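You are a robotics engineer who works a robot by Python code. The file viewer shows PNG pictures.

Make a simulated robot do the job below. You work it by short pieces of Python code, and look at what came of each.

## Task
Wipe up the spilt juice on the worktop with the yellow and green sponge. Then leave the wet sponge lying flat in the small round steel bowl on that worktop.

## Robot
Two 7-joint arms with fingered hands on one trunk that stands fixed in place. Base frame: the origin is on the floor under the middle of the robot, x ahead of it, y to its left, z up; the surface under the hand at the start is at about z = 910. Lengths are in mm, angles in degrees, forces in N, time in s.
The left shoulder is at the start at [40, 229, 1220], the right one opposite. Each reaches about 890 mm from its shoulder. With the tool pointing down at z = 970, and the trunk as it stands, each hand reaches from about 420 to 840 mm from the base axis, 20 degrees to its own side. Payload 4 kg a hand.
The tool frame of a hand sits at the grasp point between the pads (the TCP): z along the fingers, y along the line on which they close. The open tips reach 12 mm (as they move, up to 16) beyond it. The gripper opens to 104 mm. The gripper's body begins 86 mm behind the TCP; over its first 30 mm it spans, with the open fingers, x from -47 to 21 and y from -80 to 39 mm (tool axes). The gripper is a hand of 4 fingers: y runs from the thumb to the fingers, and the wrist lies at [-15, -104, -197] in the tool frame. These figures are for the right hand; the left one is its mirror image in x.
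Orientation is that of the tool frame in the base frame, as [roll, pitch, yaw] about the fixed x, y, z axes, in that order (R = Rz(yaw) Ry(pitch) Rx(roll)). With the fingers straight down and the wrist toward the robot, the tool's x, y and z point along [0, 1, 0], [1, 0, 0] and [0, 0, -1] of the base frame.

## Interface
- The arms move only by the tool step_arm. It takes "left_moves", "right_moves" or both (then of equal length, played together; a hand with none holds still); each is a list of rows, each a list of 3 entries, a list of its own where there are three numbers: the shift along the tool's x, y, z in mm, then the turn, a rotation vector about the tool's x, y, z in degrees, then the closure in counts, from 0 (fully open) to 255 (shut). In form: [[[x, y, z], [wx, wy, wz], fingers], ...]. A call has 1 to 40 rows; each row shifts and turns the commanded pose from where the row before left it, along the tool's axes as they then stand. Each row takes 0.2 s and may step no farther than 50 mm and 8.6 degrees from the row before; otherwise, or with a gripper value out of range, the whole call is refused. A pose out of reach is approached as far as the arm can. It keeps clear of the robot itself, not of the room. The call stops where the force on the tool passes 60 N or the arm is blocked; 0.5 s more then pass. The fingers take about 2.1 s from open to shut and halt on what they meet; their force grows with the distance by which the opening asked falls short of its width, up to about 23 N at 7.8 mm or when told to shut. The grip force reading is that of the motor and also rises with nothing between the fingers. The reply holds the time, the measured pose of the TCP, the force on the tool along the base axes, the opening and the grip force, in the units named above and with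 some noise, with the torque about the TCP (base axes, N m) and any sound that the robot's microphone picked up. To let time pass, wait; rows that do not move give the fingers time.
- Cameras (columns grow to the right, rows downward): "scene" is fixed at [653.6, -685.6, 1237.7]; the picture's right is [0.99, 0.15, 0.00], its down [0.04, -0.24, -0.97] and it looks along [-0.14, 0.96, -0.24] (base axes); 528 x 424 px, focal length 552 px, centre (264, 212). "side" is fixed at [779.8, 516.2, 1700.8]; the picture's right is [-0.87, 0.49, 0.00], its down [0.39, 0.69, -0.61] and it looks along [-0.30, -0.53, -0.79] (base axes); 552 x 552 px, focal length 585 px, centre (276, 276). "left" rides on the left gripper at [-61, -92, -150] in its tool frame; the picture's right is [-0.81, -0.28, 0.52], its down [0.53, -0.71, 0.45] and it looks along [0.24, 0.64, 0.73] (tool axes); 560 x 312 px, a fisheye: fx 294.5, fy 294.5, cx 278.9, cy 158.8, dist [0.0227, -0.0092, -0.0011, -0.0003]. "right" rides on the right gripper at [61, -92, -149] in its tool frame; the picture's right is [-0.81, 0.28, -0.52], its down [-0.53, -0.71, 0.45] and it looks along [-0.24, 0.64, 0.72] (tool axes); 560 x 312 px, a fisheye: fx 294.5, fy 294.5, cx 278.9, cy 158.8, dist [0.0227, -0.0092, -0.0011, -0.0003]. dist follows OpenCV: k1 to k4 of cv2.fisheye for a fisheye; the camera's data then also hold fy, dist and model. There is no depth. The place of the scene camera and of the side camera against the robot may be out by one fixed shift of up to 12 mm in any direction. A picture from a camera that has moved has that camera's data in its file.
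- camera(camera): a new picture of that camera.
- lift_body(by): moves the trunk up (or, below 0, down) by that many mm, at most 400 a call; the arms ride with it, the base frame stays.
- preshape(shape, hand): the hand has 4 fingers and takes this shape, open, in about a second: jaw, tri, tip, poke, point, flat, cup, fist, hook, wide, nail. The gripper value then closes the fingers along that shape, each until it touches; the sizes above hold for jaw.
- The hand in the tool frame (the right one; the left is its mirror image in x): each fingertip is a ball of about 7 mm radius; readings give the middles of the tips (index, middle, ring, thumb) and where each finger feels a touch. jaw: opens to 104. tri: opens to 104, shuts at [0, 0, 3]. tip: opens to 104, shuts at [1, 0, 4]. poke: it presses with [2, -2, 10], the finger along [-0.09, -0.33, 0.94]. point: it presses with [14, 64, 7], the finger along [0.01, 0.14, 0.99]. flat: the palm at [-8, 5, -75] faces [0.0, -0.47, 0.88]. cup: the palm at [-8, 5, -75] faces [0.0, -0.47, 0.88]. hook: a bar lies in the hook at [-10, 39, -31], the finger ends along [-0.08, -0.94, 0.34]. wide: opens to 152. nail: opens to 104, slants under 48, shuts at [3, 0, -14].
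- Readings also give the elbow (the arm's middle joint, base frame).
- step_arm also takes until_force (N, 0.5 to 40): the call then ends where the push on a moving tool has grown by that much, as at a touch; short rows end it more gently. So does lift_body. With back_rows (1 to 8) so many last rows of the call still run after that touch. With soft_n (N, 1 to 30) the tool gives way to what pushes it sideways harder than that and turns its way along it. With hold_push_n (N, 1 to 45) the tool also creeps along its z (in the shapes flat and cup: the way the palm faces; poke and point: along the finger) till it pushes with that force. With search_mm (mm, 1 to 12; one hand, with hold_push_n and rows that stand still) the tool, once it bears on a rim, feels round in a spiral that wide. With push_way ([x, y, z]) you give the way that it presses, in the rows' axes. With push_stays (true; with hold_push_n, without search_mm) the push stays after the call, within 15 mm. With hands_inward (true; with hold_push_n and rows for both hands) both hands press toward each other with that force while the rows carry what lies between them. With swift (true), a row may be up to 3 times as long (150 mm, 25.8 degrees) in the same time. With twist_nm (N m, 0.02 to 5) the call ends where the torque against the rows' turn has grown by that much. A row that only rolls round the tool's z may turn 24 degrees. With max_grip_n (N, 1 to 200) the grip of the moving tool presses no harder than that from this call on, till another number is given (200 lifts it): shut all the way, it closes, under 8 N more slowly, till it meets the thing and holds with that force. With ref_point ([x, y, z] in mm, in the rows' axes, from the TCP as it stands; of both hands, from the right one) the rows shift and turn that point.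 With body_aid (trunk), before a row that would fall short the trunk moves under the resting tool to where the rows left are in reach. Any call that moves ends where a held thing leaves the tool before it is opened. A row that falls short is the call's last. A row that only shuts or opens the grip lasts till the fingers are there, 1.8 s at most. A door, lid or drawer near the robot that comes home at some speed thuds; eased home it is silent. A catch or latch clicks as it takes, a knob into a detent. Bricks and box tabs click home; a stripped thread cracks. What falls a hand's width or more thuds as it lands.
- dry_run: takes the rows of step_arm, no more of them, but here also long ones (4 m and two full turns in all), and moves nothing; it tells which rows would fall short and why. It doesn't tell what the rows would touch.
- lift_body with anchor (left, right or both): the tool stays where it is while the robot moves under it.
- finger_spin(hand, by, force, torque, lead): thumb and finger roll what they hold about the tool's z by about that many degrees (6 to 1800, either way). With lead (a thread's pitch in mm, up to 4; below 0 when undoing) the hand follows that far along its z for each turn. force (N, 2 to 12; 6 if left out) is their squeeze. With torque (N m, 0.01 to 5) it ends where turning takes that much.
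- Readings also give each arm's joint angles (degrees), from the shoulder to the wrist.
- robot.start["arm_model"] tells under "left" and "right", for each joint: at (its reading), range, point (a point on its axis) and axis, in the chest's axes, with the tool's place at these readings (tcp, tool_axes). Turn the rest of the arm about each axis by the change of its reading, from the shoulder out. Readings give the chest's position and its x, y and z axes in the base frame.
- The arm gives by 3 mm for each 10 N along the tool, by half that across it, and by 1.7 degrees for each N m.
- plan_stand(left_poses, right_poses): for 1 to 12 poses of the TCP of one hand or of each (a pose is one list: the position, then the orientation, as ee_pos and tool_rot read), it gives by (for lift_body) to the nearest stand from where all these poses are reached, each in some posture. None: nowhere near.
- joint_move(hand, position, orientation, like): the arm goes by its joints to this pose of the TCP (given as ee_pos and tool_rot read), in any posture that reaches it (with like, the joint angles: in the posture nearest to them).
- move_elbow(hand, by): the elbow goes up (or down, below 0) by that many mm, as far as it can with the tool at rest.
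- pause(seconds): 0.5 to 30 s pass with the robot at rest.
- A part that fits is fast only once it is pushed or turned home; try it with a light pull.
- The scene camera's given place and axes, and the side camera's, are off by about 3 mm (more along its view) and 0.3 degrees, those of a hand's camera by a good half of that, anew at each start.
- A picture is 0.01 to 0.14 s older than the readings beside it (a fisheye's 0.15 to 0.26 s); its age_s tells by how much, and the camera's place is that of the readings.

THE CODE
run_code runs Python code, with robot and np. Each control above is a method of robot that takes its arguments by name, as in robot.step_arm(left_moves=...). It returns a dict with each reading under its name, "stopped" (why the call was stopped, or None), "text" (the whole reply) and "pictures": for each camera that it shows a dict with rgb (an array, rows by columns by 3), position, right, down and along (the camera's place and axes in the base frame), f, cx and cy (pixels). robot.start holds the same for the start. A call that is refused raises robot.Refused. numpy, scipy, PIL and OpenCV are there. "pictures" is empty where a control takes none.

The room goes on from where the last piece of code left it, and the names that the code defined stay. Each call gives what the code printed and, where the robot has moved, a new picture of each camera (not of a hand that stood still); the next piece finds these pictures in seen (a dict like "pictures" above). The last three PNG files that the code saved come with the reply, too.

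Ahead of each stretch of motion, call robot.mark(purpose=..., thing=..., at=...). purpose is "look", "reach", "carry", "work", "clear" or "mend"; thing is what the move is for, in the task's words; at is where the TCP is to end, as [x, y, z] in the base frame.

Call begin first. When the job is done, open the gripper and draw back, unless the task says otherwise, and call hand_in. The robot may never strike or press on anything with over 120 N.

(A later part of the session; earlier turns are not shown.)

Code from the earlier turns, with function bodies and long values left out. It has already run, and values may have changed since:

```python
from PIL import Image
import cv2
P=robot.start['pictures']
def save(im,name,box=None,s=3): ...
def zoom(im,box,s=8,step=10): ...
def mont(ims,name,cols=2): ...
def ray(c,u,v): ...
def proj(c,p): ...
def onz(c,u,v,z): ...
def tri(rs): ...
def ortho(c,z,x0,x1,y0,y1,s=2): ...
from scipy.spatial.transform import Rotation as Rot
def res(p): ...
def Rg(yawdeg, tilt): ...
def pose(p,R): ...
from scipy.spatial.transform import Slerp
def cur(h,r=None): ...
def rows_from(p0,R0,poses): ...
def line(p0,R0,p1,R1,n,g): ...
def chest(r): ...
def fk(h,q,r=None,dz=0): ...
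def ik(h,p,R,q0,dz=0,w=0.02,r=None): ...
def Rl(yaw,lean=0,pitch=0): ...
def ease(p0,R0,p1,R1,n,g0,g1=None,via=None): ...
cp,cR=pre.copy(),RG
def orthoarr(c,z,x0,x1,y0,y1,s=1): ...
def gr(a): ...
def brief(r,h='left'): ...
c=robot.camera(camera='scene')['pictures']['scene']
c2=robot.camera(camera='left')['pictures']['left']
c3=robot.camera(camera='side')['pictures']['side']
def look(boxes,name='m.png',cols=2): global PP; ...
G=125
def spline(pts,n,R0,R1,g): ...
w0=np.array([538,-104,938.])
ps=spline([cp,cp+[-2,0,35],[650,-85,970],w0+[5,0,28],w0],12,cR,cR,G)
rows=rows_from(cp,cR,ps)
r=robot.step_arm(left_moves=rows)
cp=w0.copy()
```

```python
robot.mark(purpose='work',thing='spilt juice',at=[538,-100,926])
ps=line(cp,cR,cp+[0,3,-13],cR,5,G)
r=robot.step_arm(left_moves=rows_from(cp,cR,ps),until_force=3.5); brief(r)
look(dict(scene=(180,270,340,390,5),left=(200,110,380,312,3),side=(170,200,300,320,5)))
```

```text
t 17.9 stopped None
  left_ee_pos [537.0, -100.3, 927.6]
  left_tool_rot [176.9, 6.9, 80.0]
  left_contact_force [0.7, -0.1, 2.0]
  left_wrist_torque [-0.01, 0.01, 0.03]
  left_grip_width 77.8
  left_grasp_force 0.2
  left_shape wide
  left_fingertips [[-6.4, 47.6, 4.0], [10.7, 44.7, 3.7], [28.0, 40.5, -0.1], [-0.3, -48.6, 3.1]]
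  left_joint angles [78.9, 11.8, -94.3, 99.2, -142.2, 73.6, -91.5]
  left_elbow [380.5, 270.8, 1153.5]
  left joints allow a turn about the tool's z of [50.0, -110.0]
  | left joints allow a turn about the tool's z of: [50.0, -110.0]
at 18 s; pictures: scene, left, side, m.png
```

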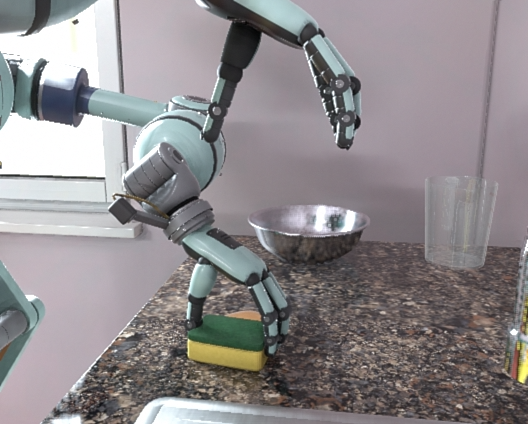

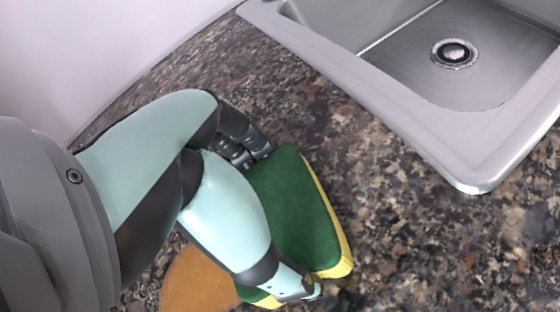

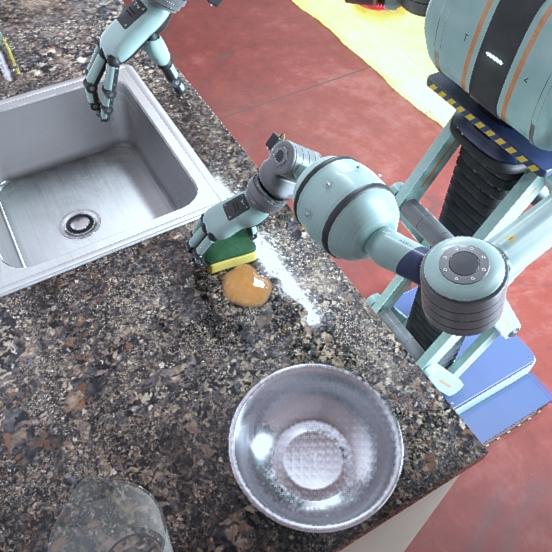

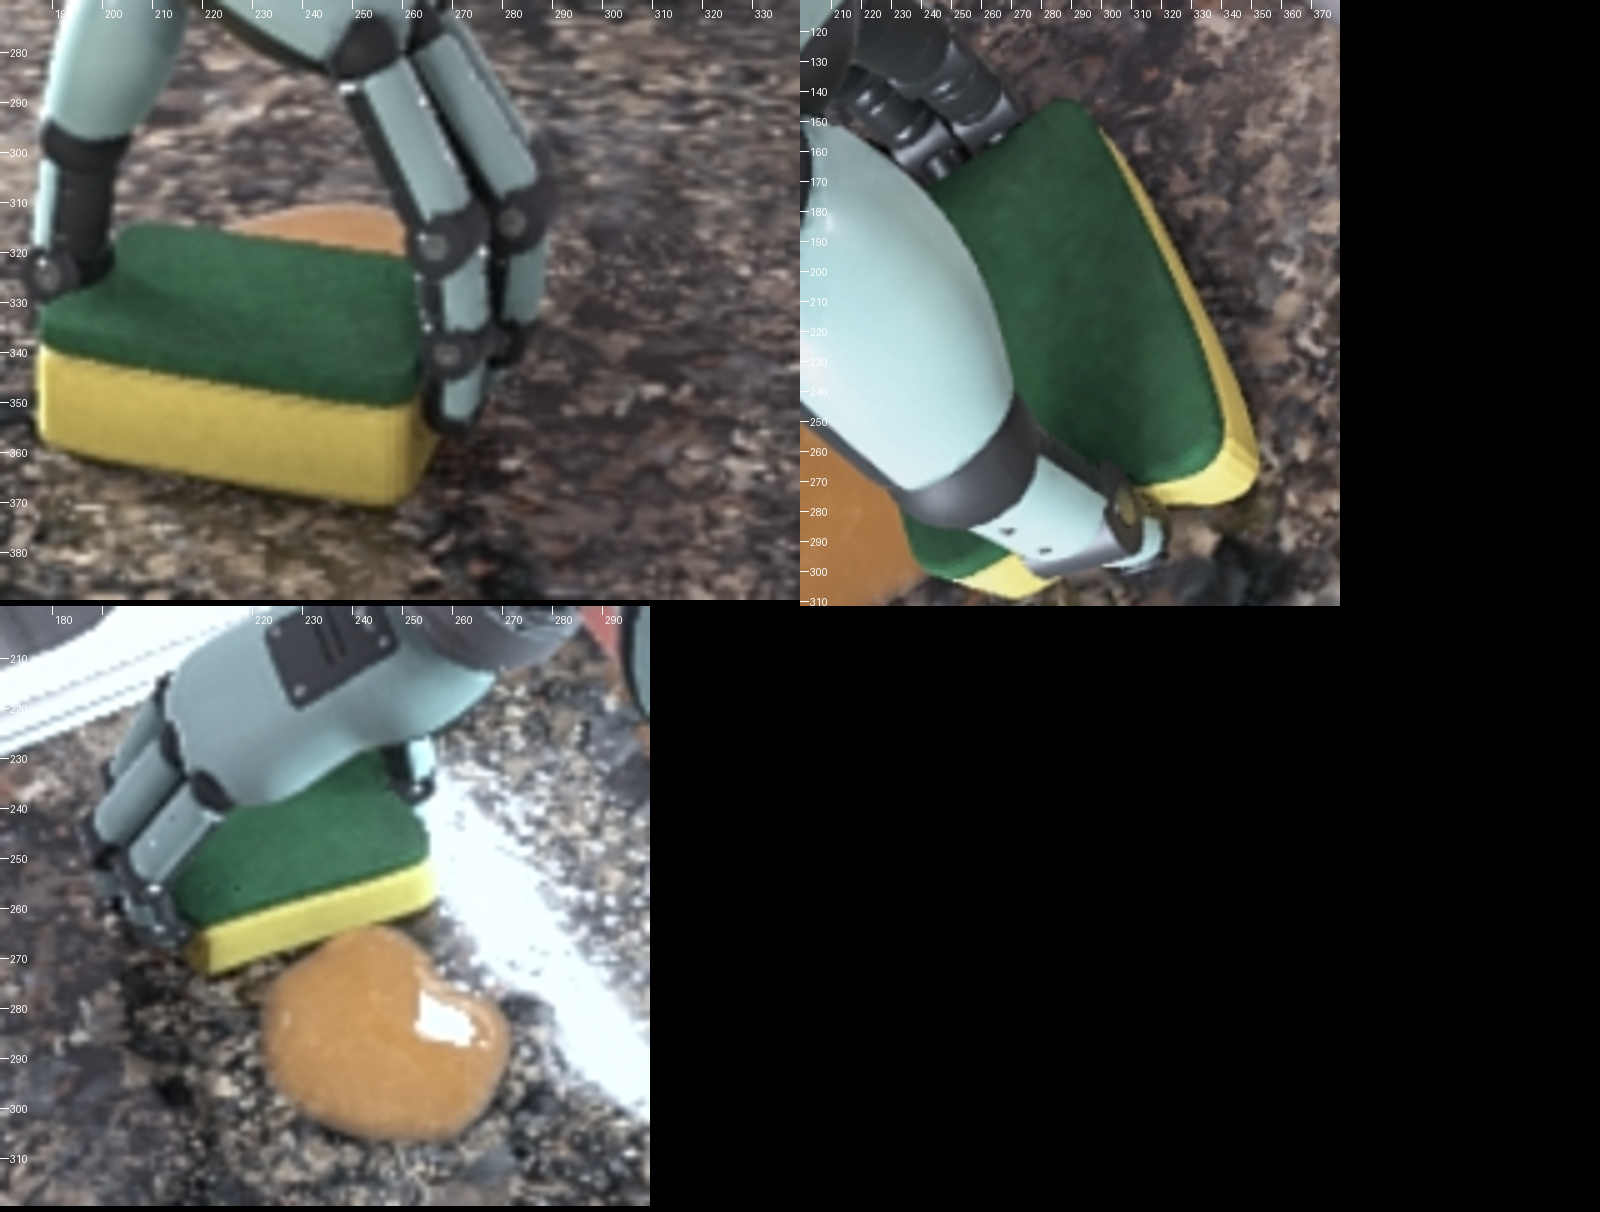

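```python
cp=np.array([538,-101,925.])
down=cR.inv().apply([0,0,-1]).tolist()
e=np.array([537,66,925.])
robot.mark(purpose='work',thing='spilt juice',at=e.tolist())
ps=line(cp,cR,e,cR,18,G)
r=robot.step_arm(left_moves=rows_from(cp,cR,ps),hold_push_n=2.5,push_way=down); brief(r); cp=e.copy()
look(dict(scene=(180,260,340,380,5),left=(200,110,480,312,3),side=(190,230,330,350,5)))
```

```text
t 21.9 stopped None
  left_ee_pos [536.6, 66.5, 926.4]
  left_tool_rot [176.9, 6.9, 80.0]
  left_contact_force [0.8, -1.5, 1.9]
  left_wrist_torque [0.03, -0.02, -0.02]
  left_grip_width 77.6
  left_grasp_force 0.8
  left_shape wide
  left_fingertips [[-6.4, 47.6, 4.0], [10.7, 44.7, 3.7], [28.0, 40.5, -0.1], [-1.4, -48.9, 2.5]]
  left_joint angles [79.5, 39.4, -95.5, 116.0, -141.8, 64.9, -98.3]
  left_elbow [319.0, 425.4, 1164.3]
  left joints allow a turn about the tool's z of [40.0, -310.0]
  | left joints allow a turn about the tool's z of: [40.0, -310.0]
at 22 s; pictures: scene, left, side, m.png
```

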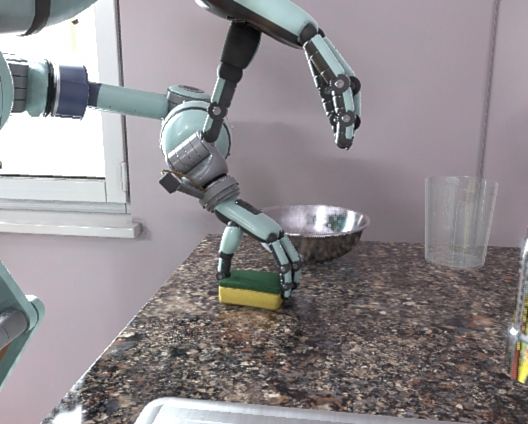

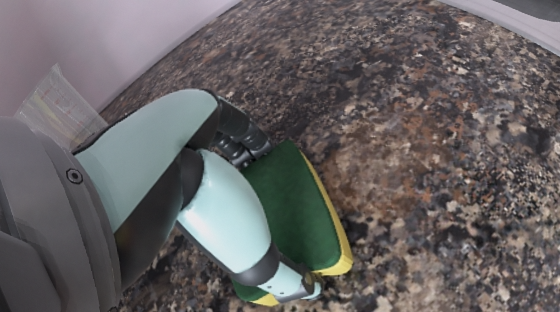

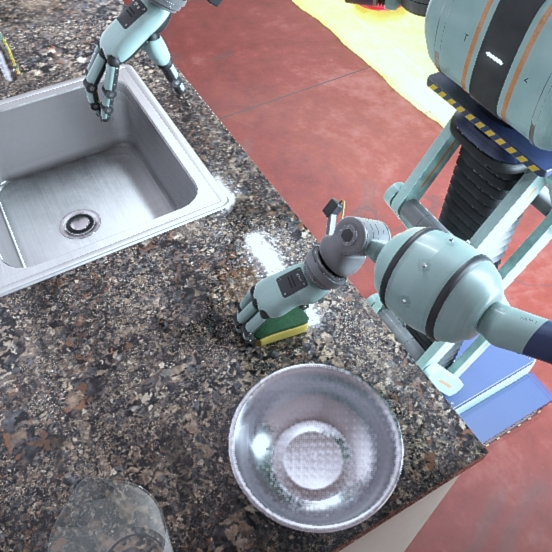

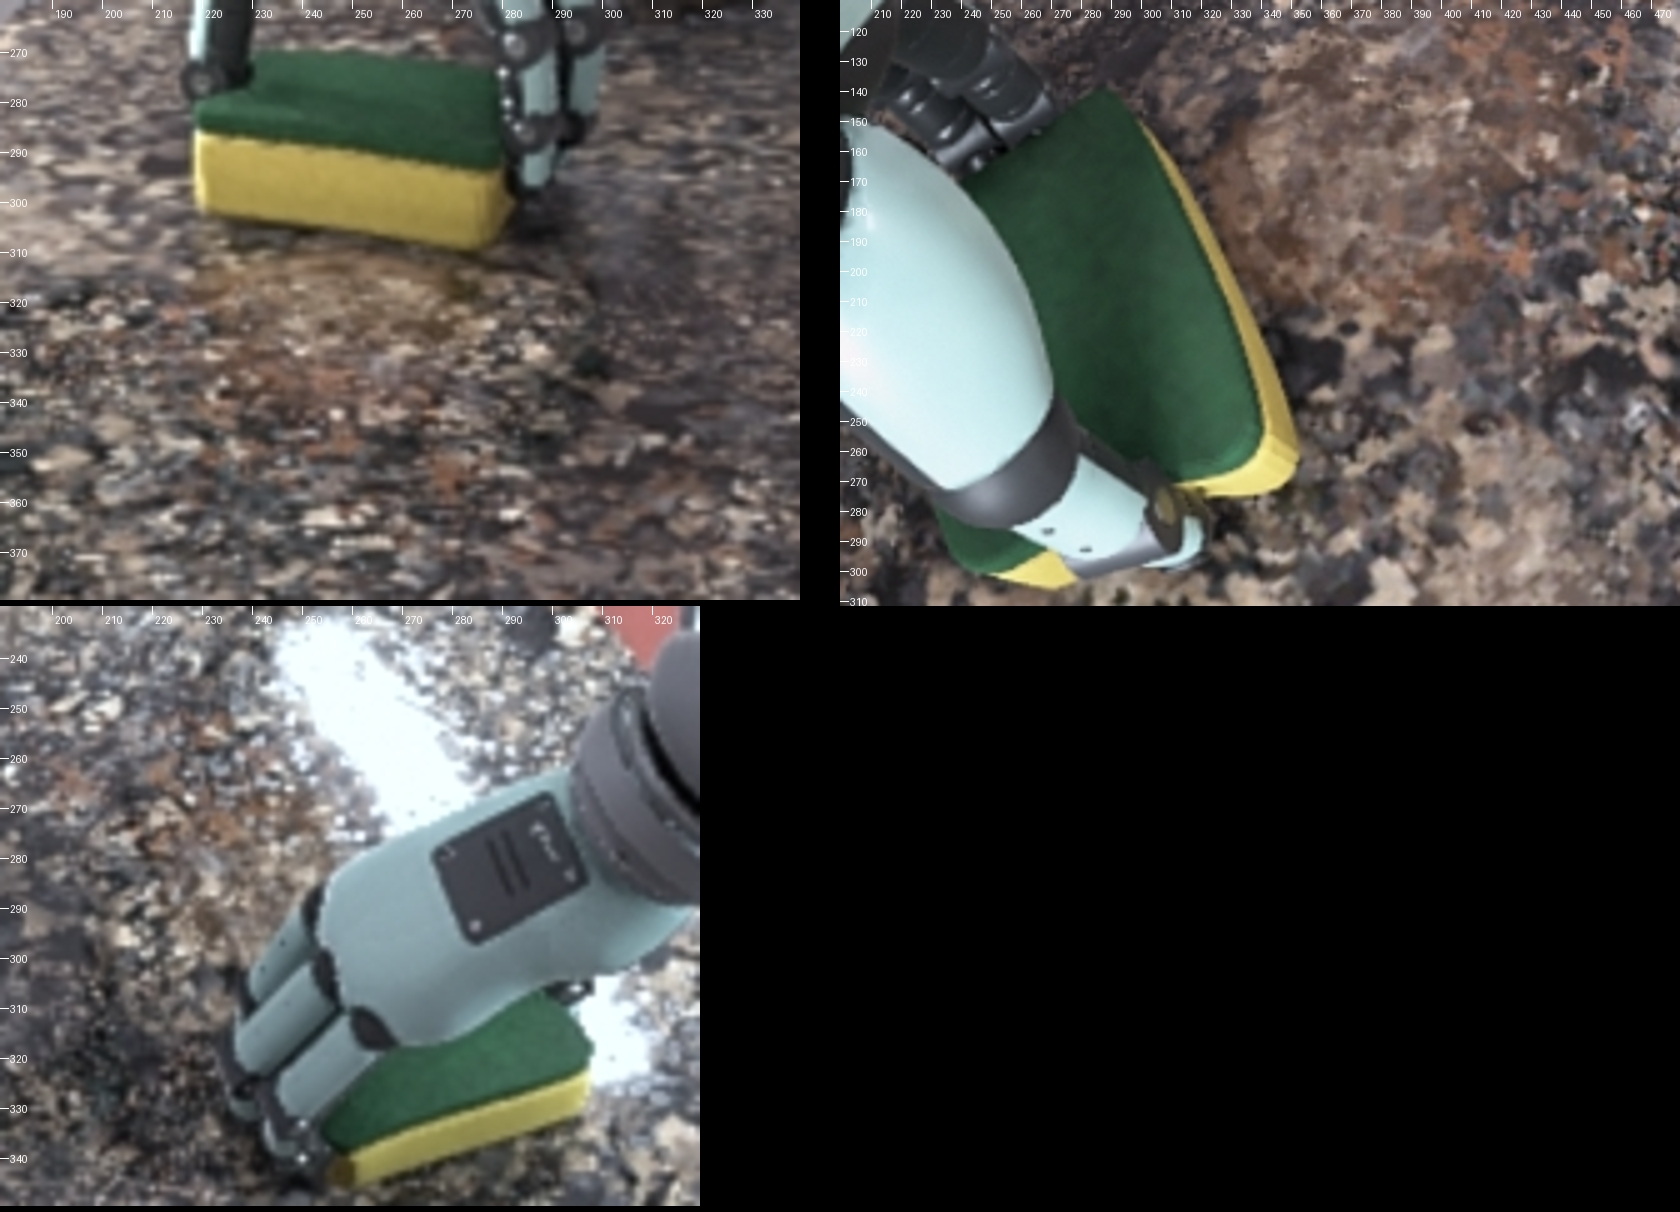

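```python
PA=dict(PP)
e=np.array([537,66,925.])
robot.mark(purpose='work',thing='spilt juice',at=e.tolist())
ps=[]
N=38
for k in range(1,N+1):
    a=2*np.pi*k/N
    tri_=1-abs(1-2*k/N); s=0.5*tri_+0.5*(1-np.cos(a))/2
    ps.append((np.array([537-3*np.sin(a),66-160*s,925.]),cR,G))
r=robot.step_arm(left_moves=rows_from(cp,cR,ps),hold_push_n=2.5,push_way=down); brief(r); cp=e.copy()
look(dict(scene=(180,260,340,380,5),left=(200,110,480,312,3),side=(190,230,330,350,5)))
mont([ortho(x[k],910,470,610,-110,60,4) for x in (PA,PP) for k in ('left','scene')],'o.png')
```

```text
t 29.9 stopped None
  left_ee_pos [535.4, 68.5, 924.7]
  left_tool_rot [176.9, 7.1, 80.0]
  left_contact_force [0.2, -1.0, 2.3]
  left_wrist_torque [0.0, -0.01, 0.0]
  left_grip_width 77.6
  left_grasp_force 0.7
  left_shape wide
  left_fingertips [[-6.4, 47.6, 4.0], [10.7, 44.7, 3.7], [28.0, 40.5, -0.1], [0.0, -49.8, 3.0]]
  left_joint angles [79.3, 39.4, -95.4, 116.0, -141.9, 64.9, -98.4]
  left_elbow [318.5, 421.9, 1164.5]
  left joints allow a turn about the tool's z of [40.0, -310.0]
  | left joints allow a turn about the tool's z of: [40.0, -310.0]
at 30 s; pictures: scene, side, m.png, o.png
```

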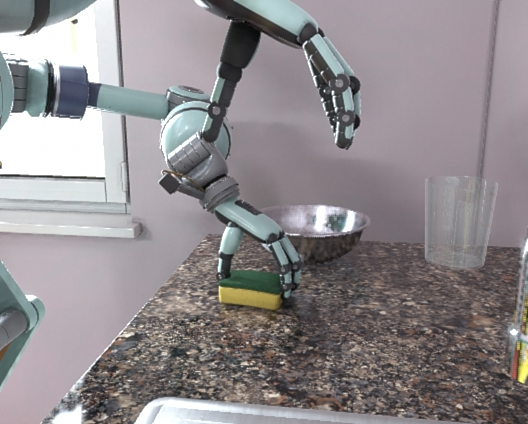

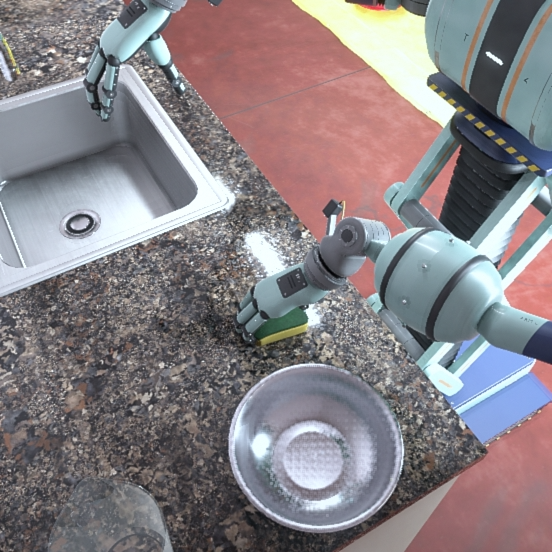

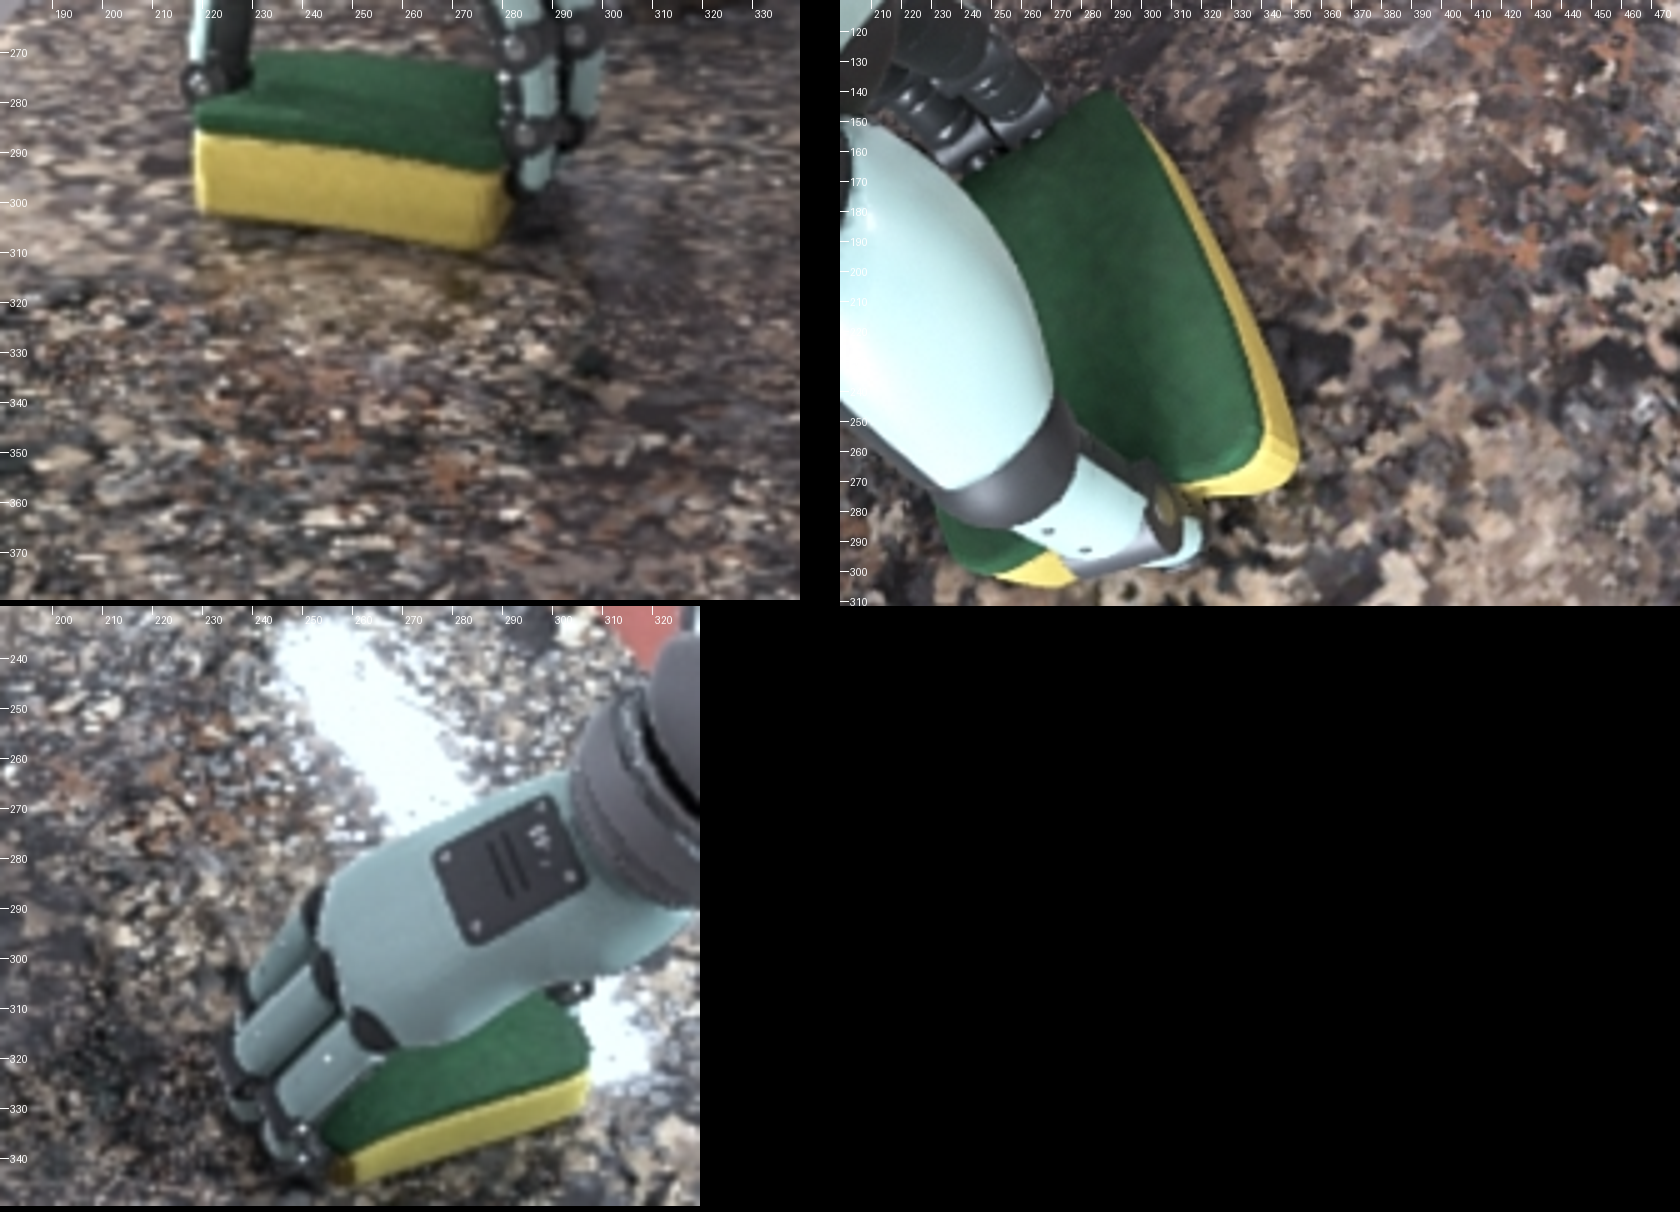

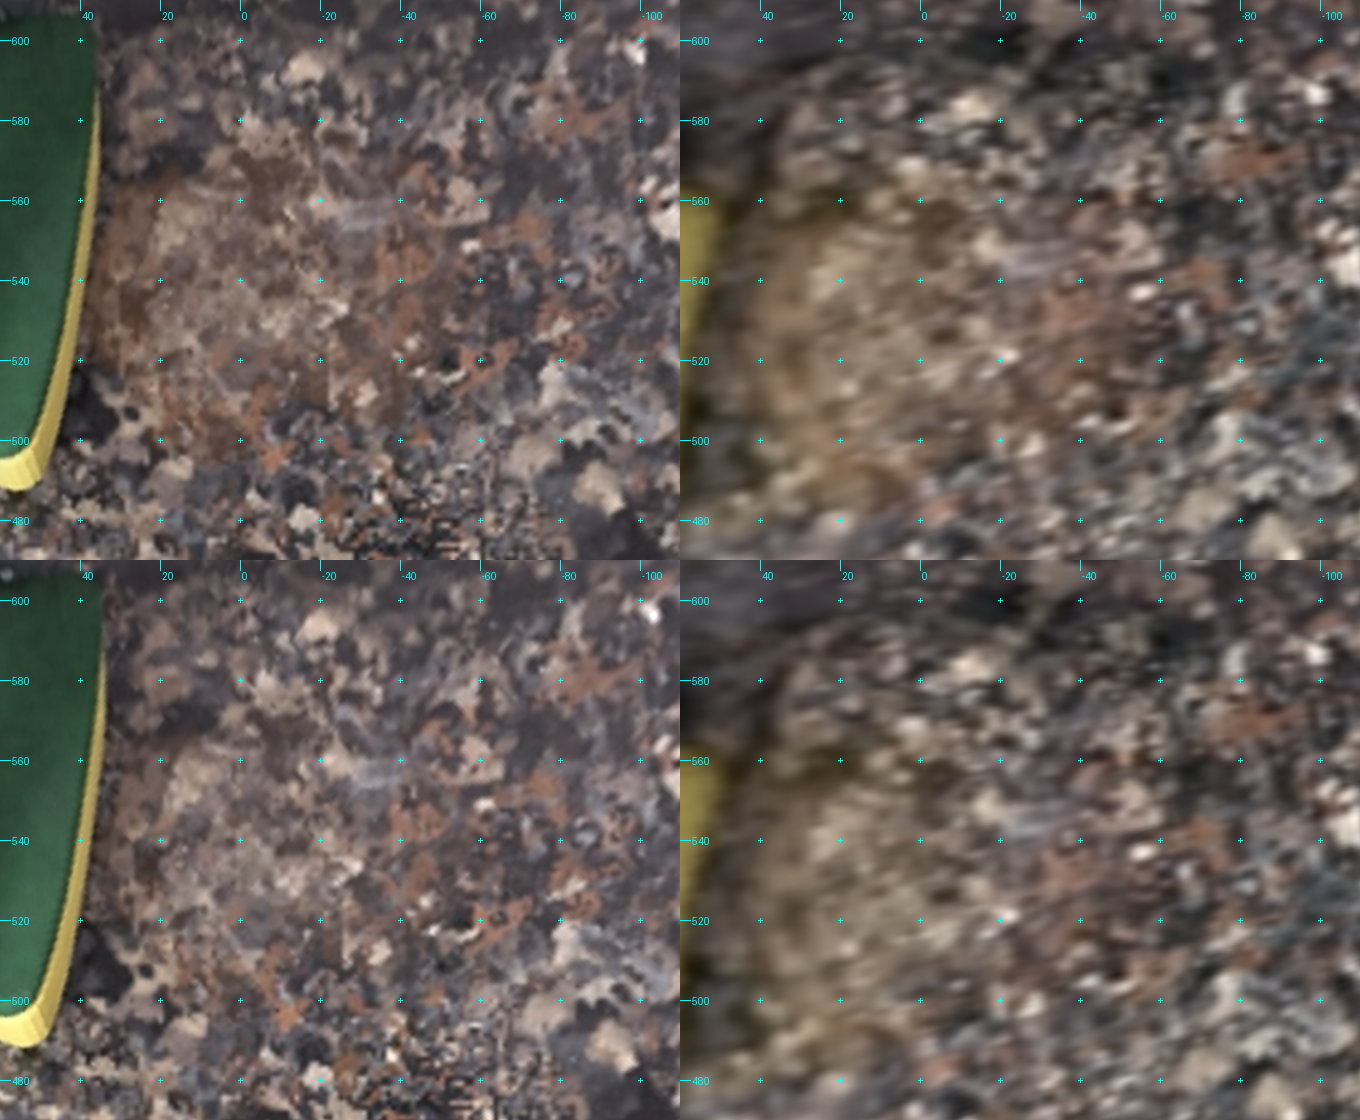

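```python
PB=dict(PP)
def avg(cam,n=4):
    cs=[robot.camera(camera=cam)['pictures'][cam] for _ in range(n)]
    c=dict(cs[0]); c['rgb']=np.mean([x['rgb'].astype('f4') for x in cs],0).round().astype('u1'); return c
PB={k:avg(k) for k in ('scene','side','left','right')}
def chroma(a,s=2):
    a=cv2.GaussianBlur(a.astype('f4'),(0,0),s); return (a[...,0]-a[...,2])/(a.sum(-1)/3+10)
def heat(d,lim,s=3):
    v=np.clip((d+lim)/(2*lim),0,1); im=cv2.applyColorMap((v*255).astype('u1'),cv2.COLORMAP_JET)[...,::-1]
    return Image.fromarray(np.ascontiguousarray(im)).resize((d.shape[1]*s,d.shape[0]*s))
box=(450,630,-130,110)
ims=[]
for k in('scene','left'):
    A=chroma(orthoarr(PA[k],910,*box));B=chroma(orthoarr(PB[k],910,*box));O=chroma(orthoarr(P[k],910,*box))
    ims+= [heat(A-B-np.median(A-B),.2,2),heat(B-O-np.median(B-O),.2,2),heat(B-np.median(B),.3,2)]
mont(ims,'d.png',3)
mont([ortho(PB[k],910,450,630,-130,110,3) for k in PB],'o.png')
```

```text
at 30 s; pictures: d.png, o.png
```

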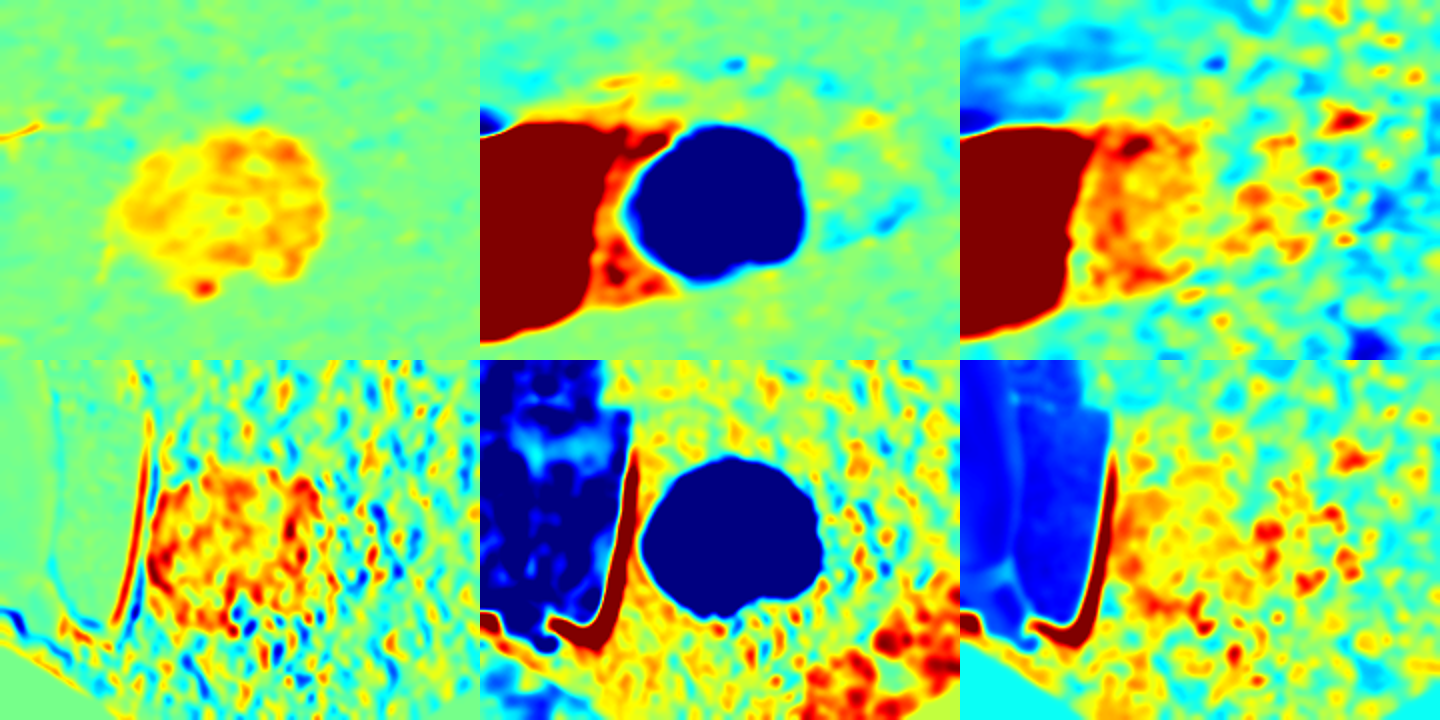

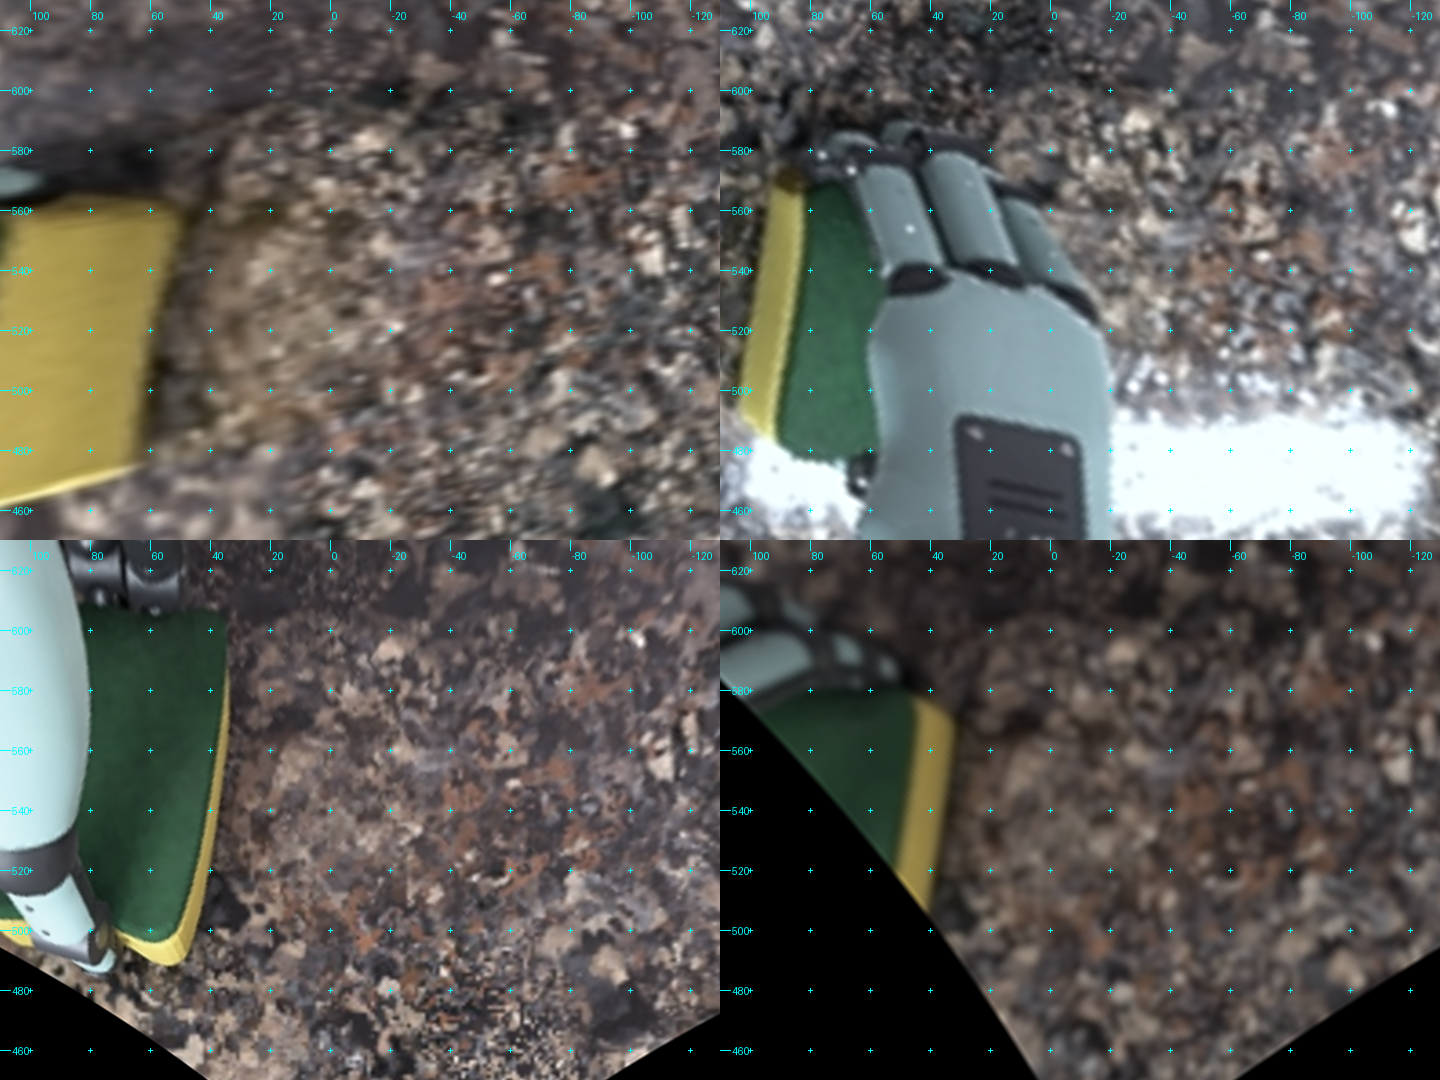

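```python
e=np.array([537,84,925.])
robot.mark(purpose='work',thing='spilt juice',at=e.tolist())
def stroke(a,b,n):
    a=np.array(a,float);b=np.array(b,float)
    return [(a+(b-a)*(0.6*k/n+0.4*(1-np.cos(np.pi*k/n))/2),cR,G) for k in range(1,n+1)]
m=[536,-80,925]
ps=stroke(cp,m,18)+stroke(m,e,22)
r=robot.step_arm(left_moves=rows_from(cp,cR,ps),hold_push_n=2.8,push_way=down); brief(r); cp=e.copy()
PC={k:avg(k) for k in ('scene','side','left','right')}
def cmp(PA,PB,name='d.png'):
    ims=[]
    for k in('scene','right'):
        A=chroma(orthoarr(PA[k],910,*box));B=chroma(orthoarr(PB[k],910,*box))
        ims+= [heat(A-B-np.median(A-B),.1,2),heat(B-np.median(B),.3,2)]
    mont(ims,name,2)
cmp(PB,PC)
mont([ortho(PC[k],910,450,630,-130,110,3) for k in PB],'o.png')
```

```text
t 38.4 stopped None
  left_ee_pos [535.3, 85.5, 925.1]
  left_tool_rot [177.0, 7.0, 79.9]
  left_contact_force [1.2, -1.4, 2.6]
  left_wrist_torque [0.02, 0.0, 0.02]
  left_grip_width 77.5
  left_grasp_force 0.1
  left_shape wide
  left_fingertips [[-6.4, 47.6, 4.0], [10.7, 44.7, 3.7], [28.0, 40.5, -0.1], [-1.3, -48.6, 2.1]]
  left_joint angles [79.2, 42.4, -95.3, 117.0, -141.6, 63.5, -99.9]
  left_elbow [310.6, 441.0, 1168.2]
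  left joints allow a turn about the tool's z of [40.0, -310.0]
  | left joints allow a turn about the tool's z of: [40.0, -310.0]
at 38 s; pictures: scene, left, side, d.png, o.png
```

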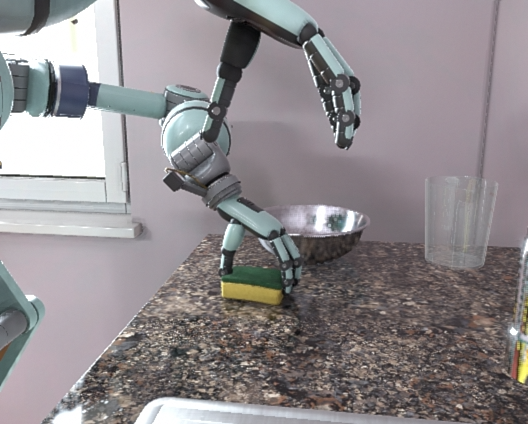

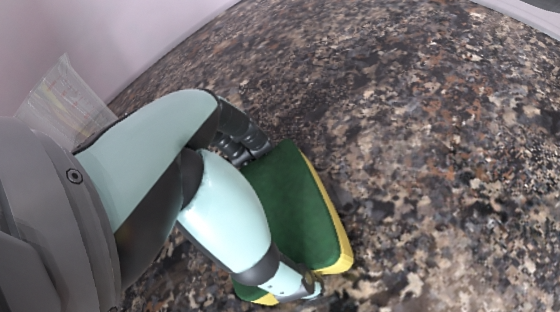

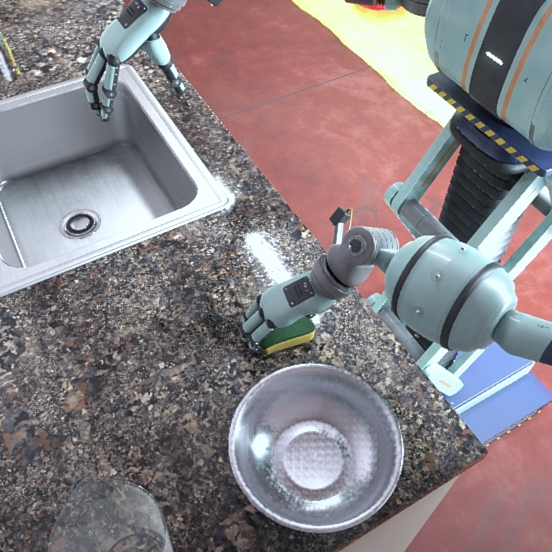

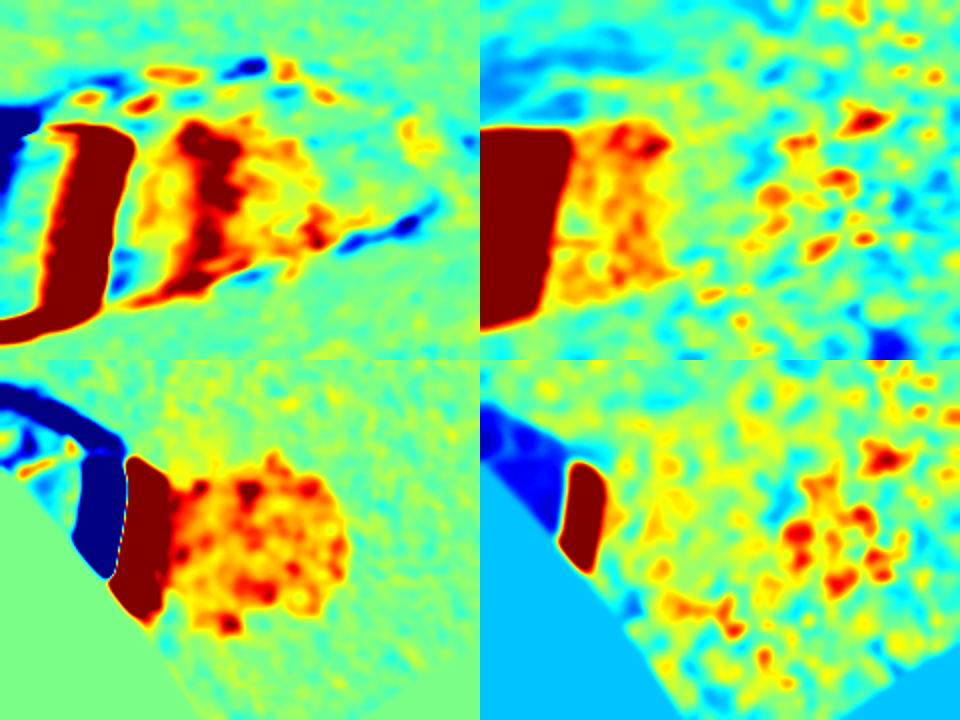

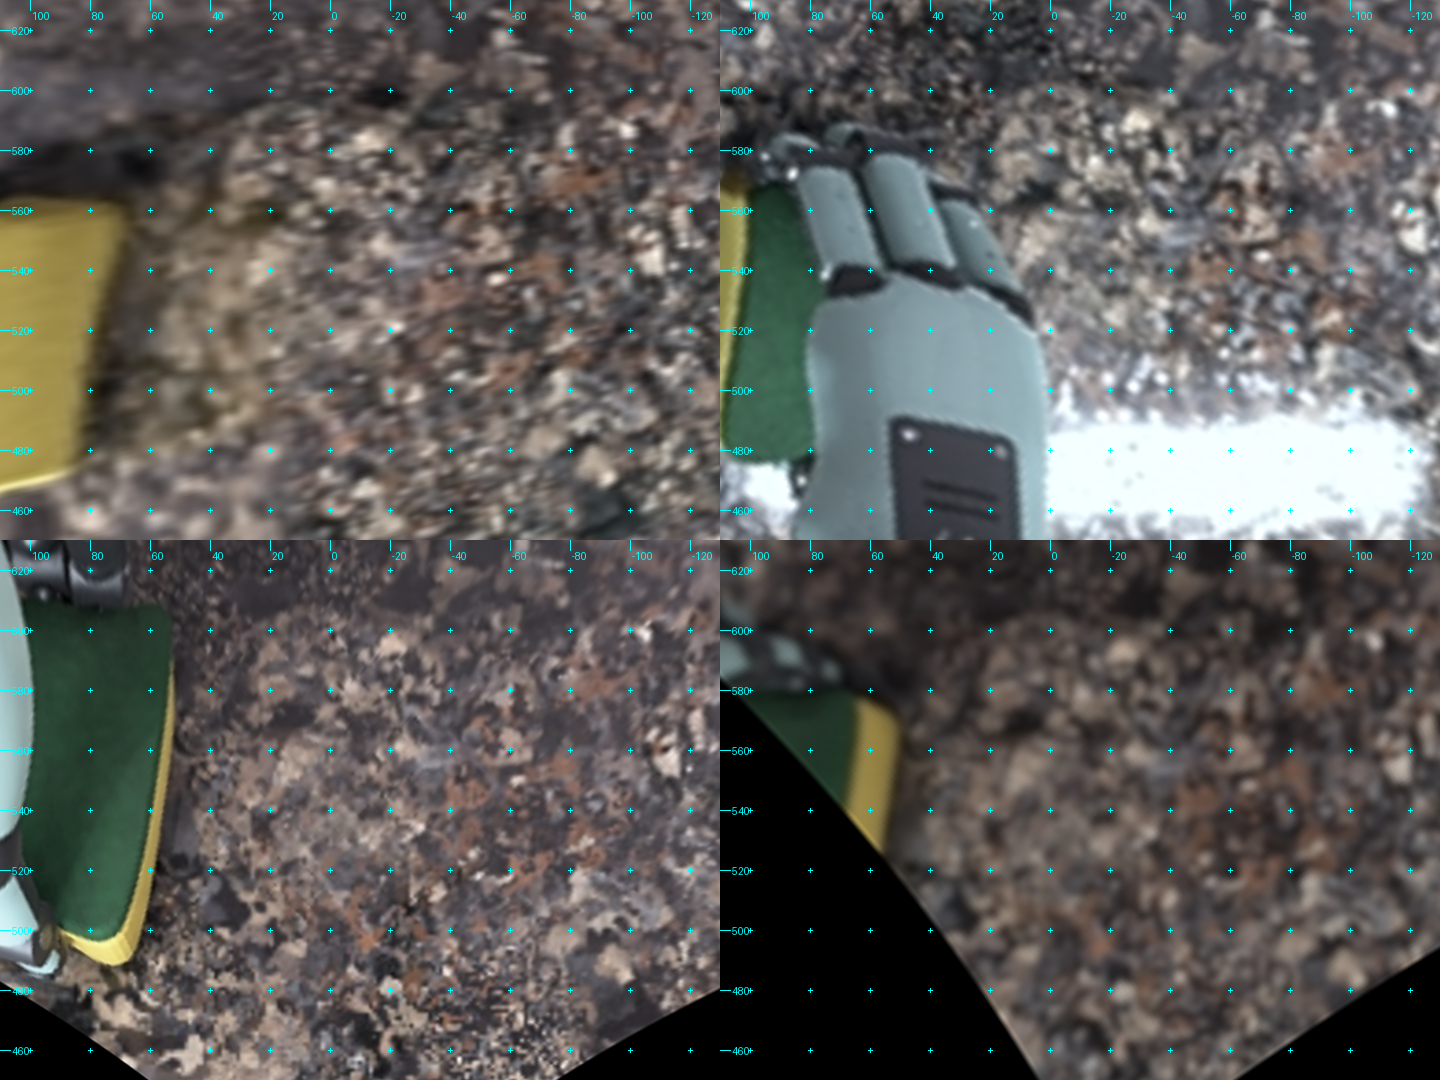

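```python
ims=[]
O=chroma(orthoarr(P['right'],910,*box))
for X in (PB,PC):
    B=chroma(orthoarr(X['right'],910,*box)); ims.append(heat(B-O-np.median((B-O)[:, 200:]),.1,2))
mont(ims,'d.png',2)
big=(370,1000,-200,420)
Gs=gr(orthoarr(P['side'],914,*big))
T=gr(orthoarr(PC['left'],910,500,590,-90,30))
for nm,TT in (('plain',T),('flipud',T[::-1].copy()),('fliplr',T[:,::-1].copy())):
    m=cv2.matchTemplate(Gs,TT,cv2.TM_CCOEFF_NORMED); 
    for _ in range(3):
        i,j=np.unravel_index(m.argmax(),m.shape); print(nm,1000-i-590,420-j-30,round(float(m.max()),2)); m[max(0,i-10):i+10,max(0,j-10):j+10]=0
Image.fromarray(orthoarr(P['side'],914,370,1000,-900,420)).save('o.png')
```

```text
plain 403 382 1.0
plain 391 388 0.66
plain -4 -5 0.43
flipud 394 388 1.0
flipud 408 379 0.99
flipud 240 30 0.24
fliplr 399 383 0.91
fliplr 387 390 0.58
fliplr 33 1 0.2
at 38 s; pictures: d.png, o.png
```

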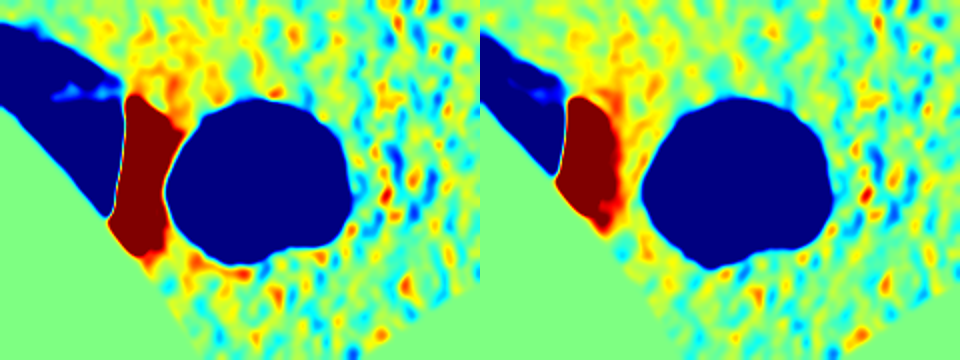

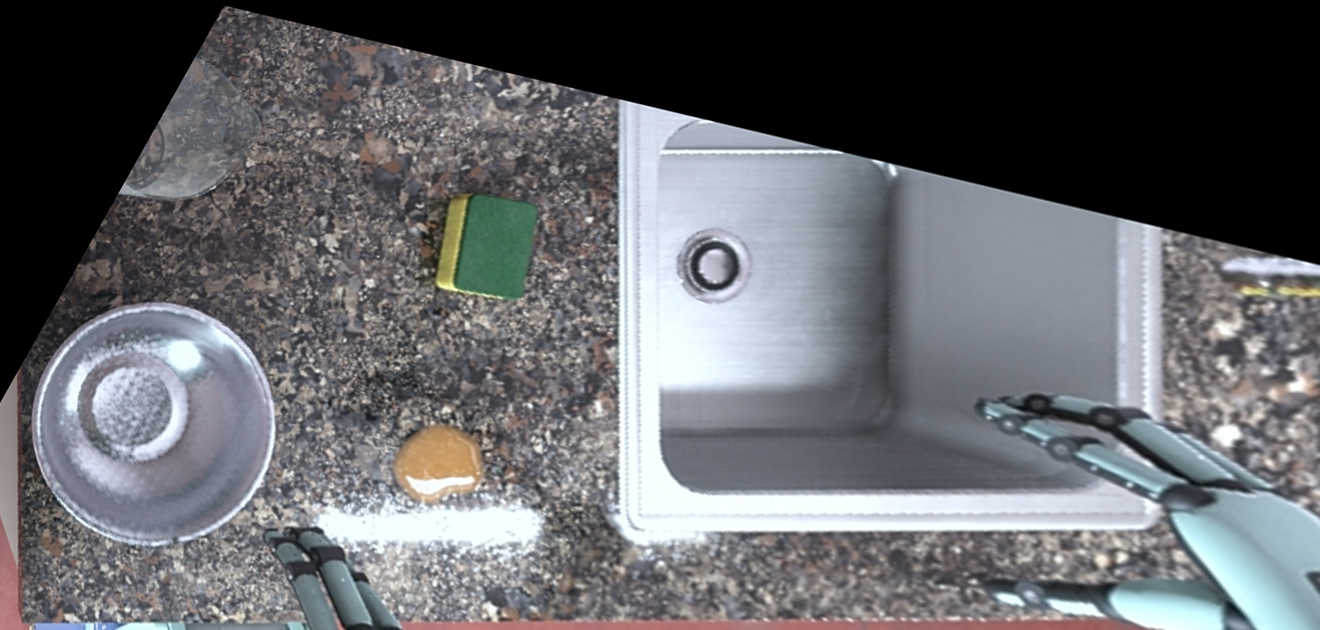

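```python
O=orthoarr(P['right'],910,*box).astype('f4')
mask=(cv2.GaussianBlur(O[...,0]-O[...,2],(0,0),1.5)>55).astype('u1')
n,lab=cv2.connectedComponents(mask); mask=(lab==lab[630-538,110+17]).astype('u1')
inner=cv2.erode(mask,np.ones((9,9)))>0; ring=(cv2.dilate(mask,np.ones((51,51)))>0)&~(cv2.dilate(mask,np.ones((17,17)))>0)
Y=110-np.arange(240)[None,:]+0*mask
ring&=(Y<20); 
np.set_printoptions(precision=2,suppress=True)
for nm,X in (('A',PA),('B',PB),('C',PC)):
    a=orthoarr(X['left'],910,*box).astype('f4'); L=a[...,2]
    o=[]
    for M in (inner&(Y<-20),inner&(Y>=-20)&(Y<20),ring):
        sel=M&(L<=np.percentile(L[M],30))&(a[...,0]-a[...,2]<np.percentile((a[...,0]-a[...,2])[M],60))
        o.append((a[sel].mean(0).round(0),round(float(np.percentile((a[...,0]-a[...,2])[M],5)),1)))
    print(nm,o)
for k,seq in (('scene',(PA,PB,PC)),('side',(PA,PB,PC)),('right',(PB,PC))):
    for X in seq:
        a=orthoarr(X[k],910,*box).astype('f4'); M=inner&(Y<-25)
        print(k,a[M].mean(0),a[ring&(Y<-25)].mean(0), round(float((a[M].mean(0)/a[ring&(Y<-25)].mean(0))@[1,0,-1]),3))
mont([zoom(X['left']['rgb'],(300,90,520,290),4) for X in (PA,PB,PC)],'m.png')
```

```text
A [(array([91., 76., 72.], dtype=float32), 12.0), (array([95., 78., 74.], dtype=float32), 17.0), (array([72., 65., 68.], dtype=float32), -2.0)]
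B [(array([84., 74., 74.], dtype=float32), 2.0), (array([86., 76., 75.], dtype=float32), 7.0), (array([72., 65., 68.], dtype=float32), -2.0)]
C [(array([81., 73., 75.], dtype=float32), -2.0), (array([85., 77., 79.], dtype=float32), 1.0), (array([75., 68., 71.], dtype=float32), -2.0)]
scene [115.45  96.53  89.19] [97.15 88.39 84.21] 0.129
scene [109.85  94.79  90.93] [96.93 88.41 84.41] 0.056
scene [105.27  92.74  89.58] [97.44 88.91 85.11] 0.028
side [134.66 124.54 117.86] [139.79 138.43 140.1 ] 0.122
side [128.8  123.49 120.72] [139.27 138.12 139.89] 0.062
side [127.01 124.06 123.26] [139.77 138.63 140.41] 0.031
right [89.8  77.18 71.39] [80.08 70.66 67.24] 0.06
right [92.63 81.42 77.21] [84.13 74.31 70.8 ] 0.011
at 38 s; pictures: m.png
```

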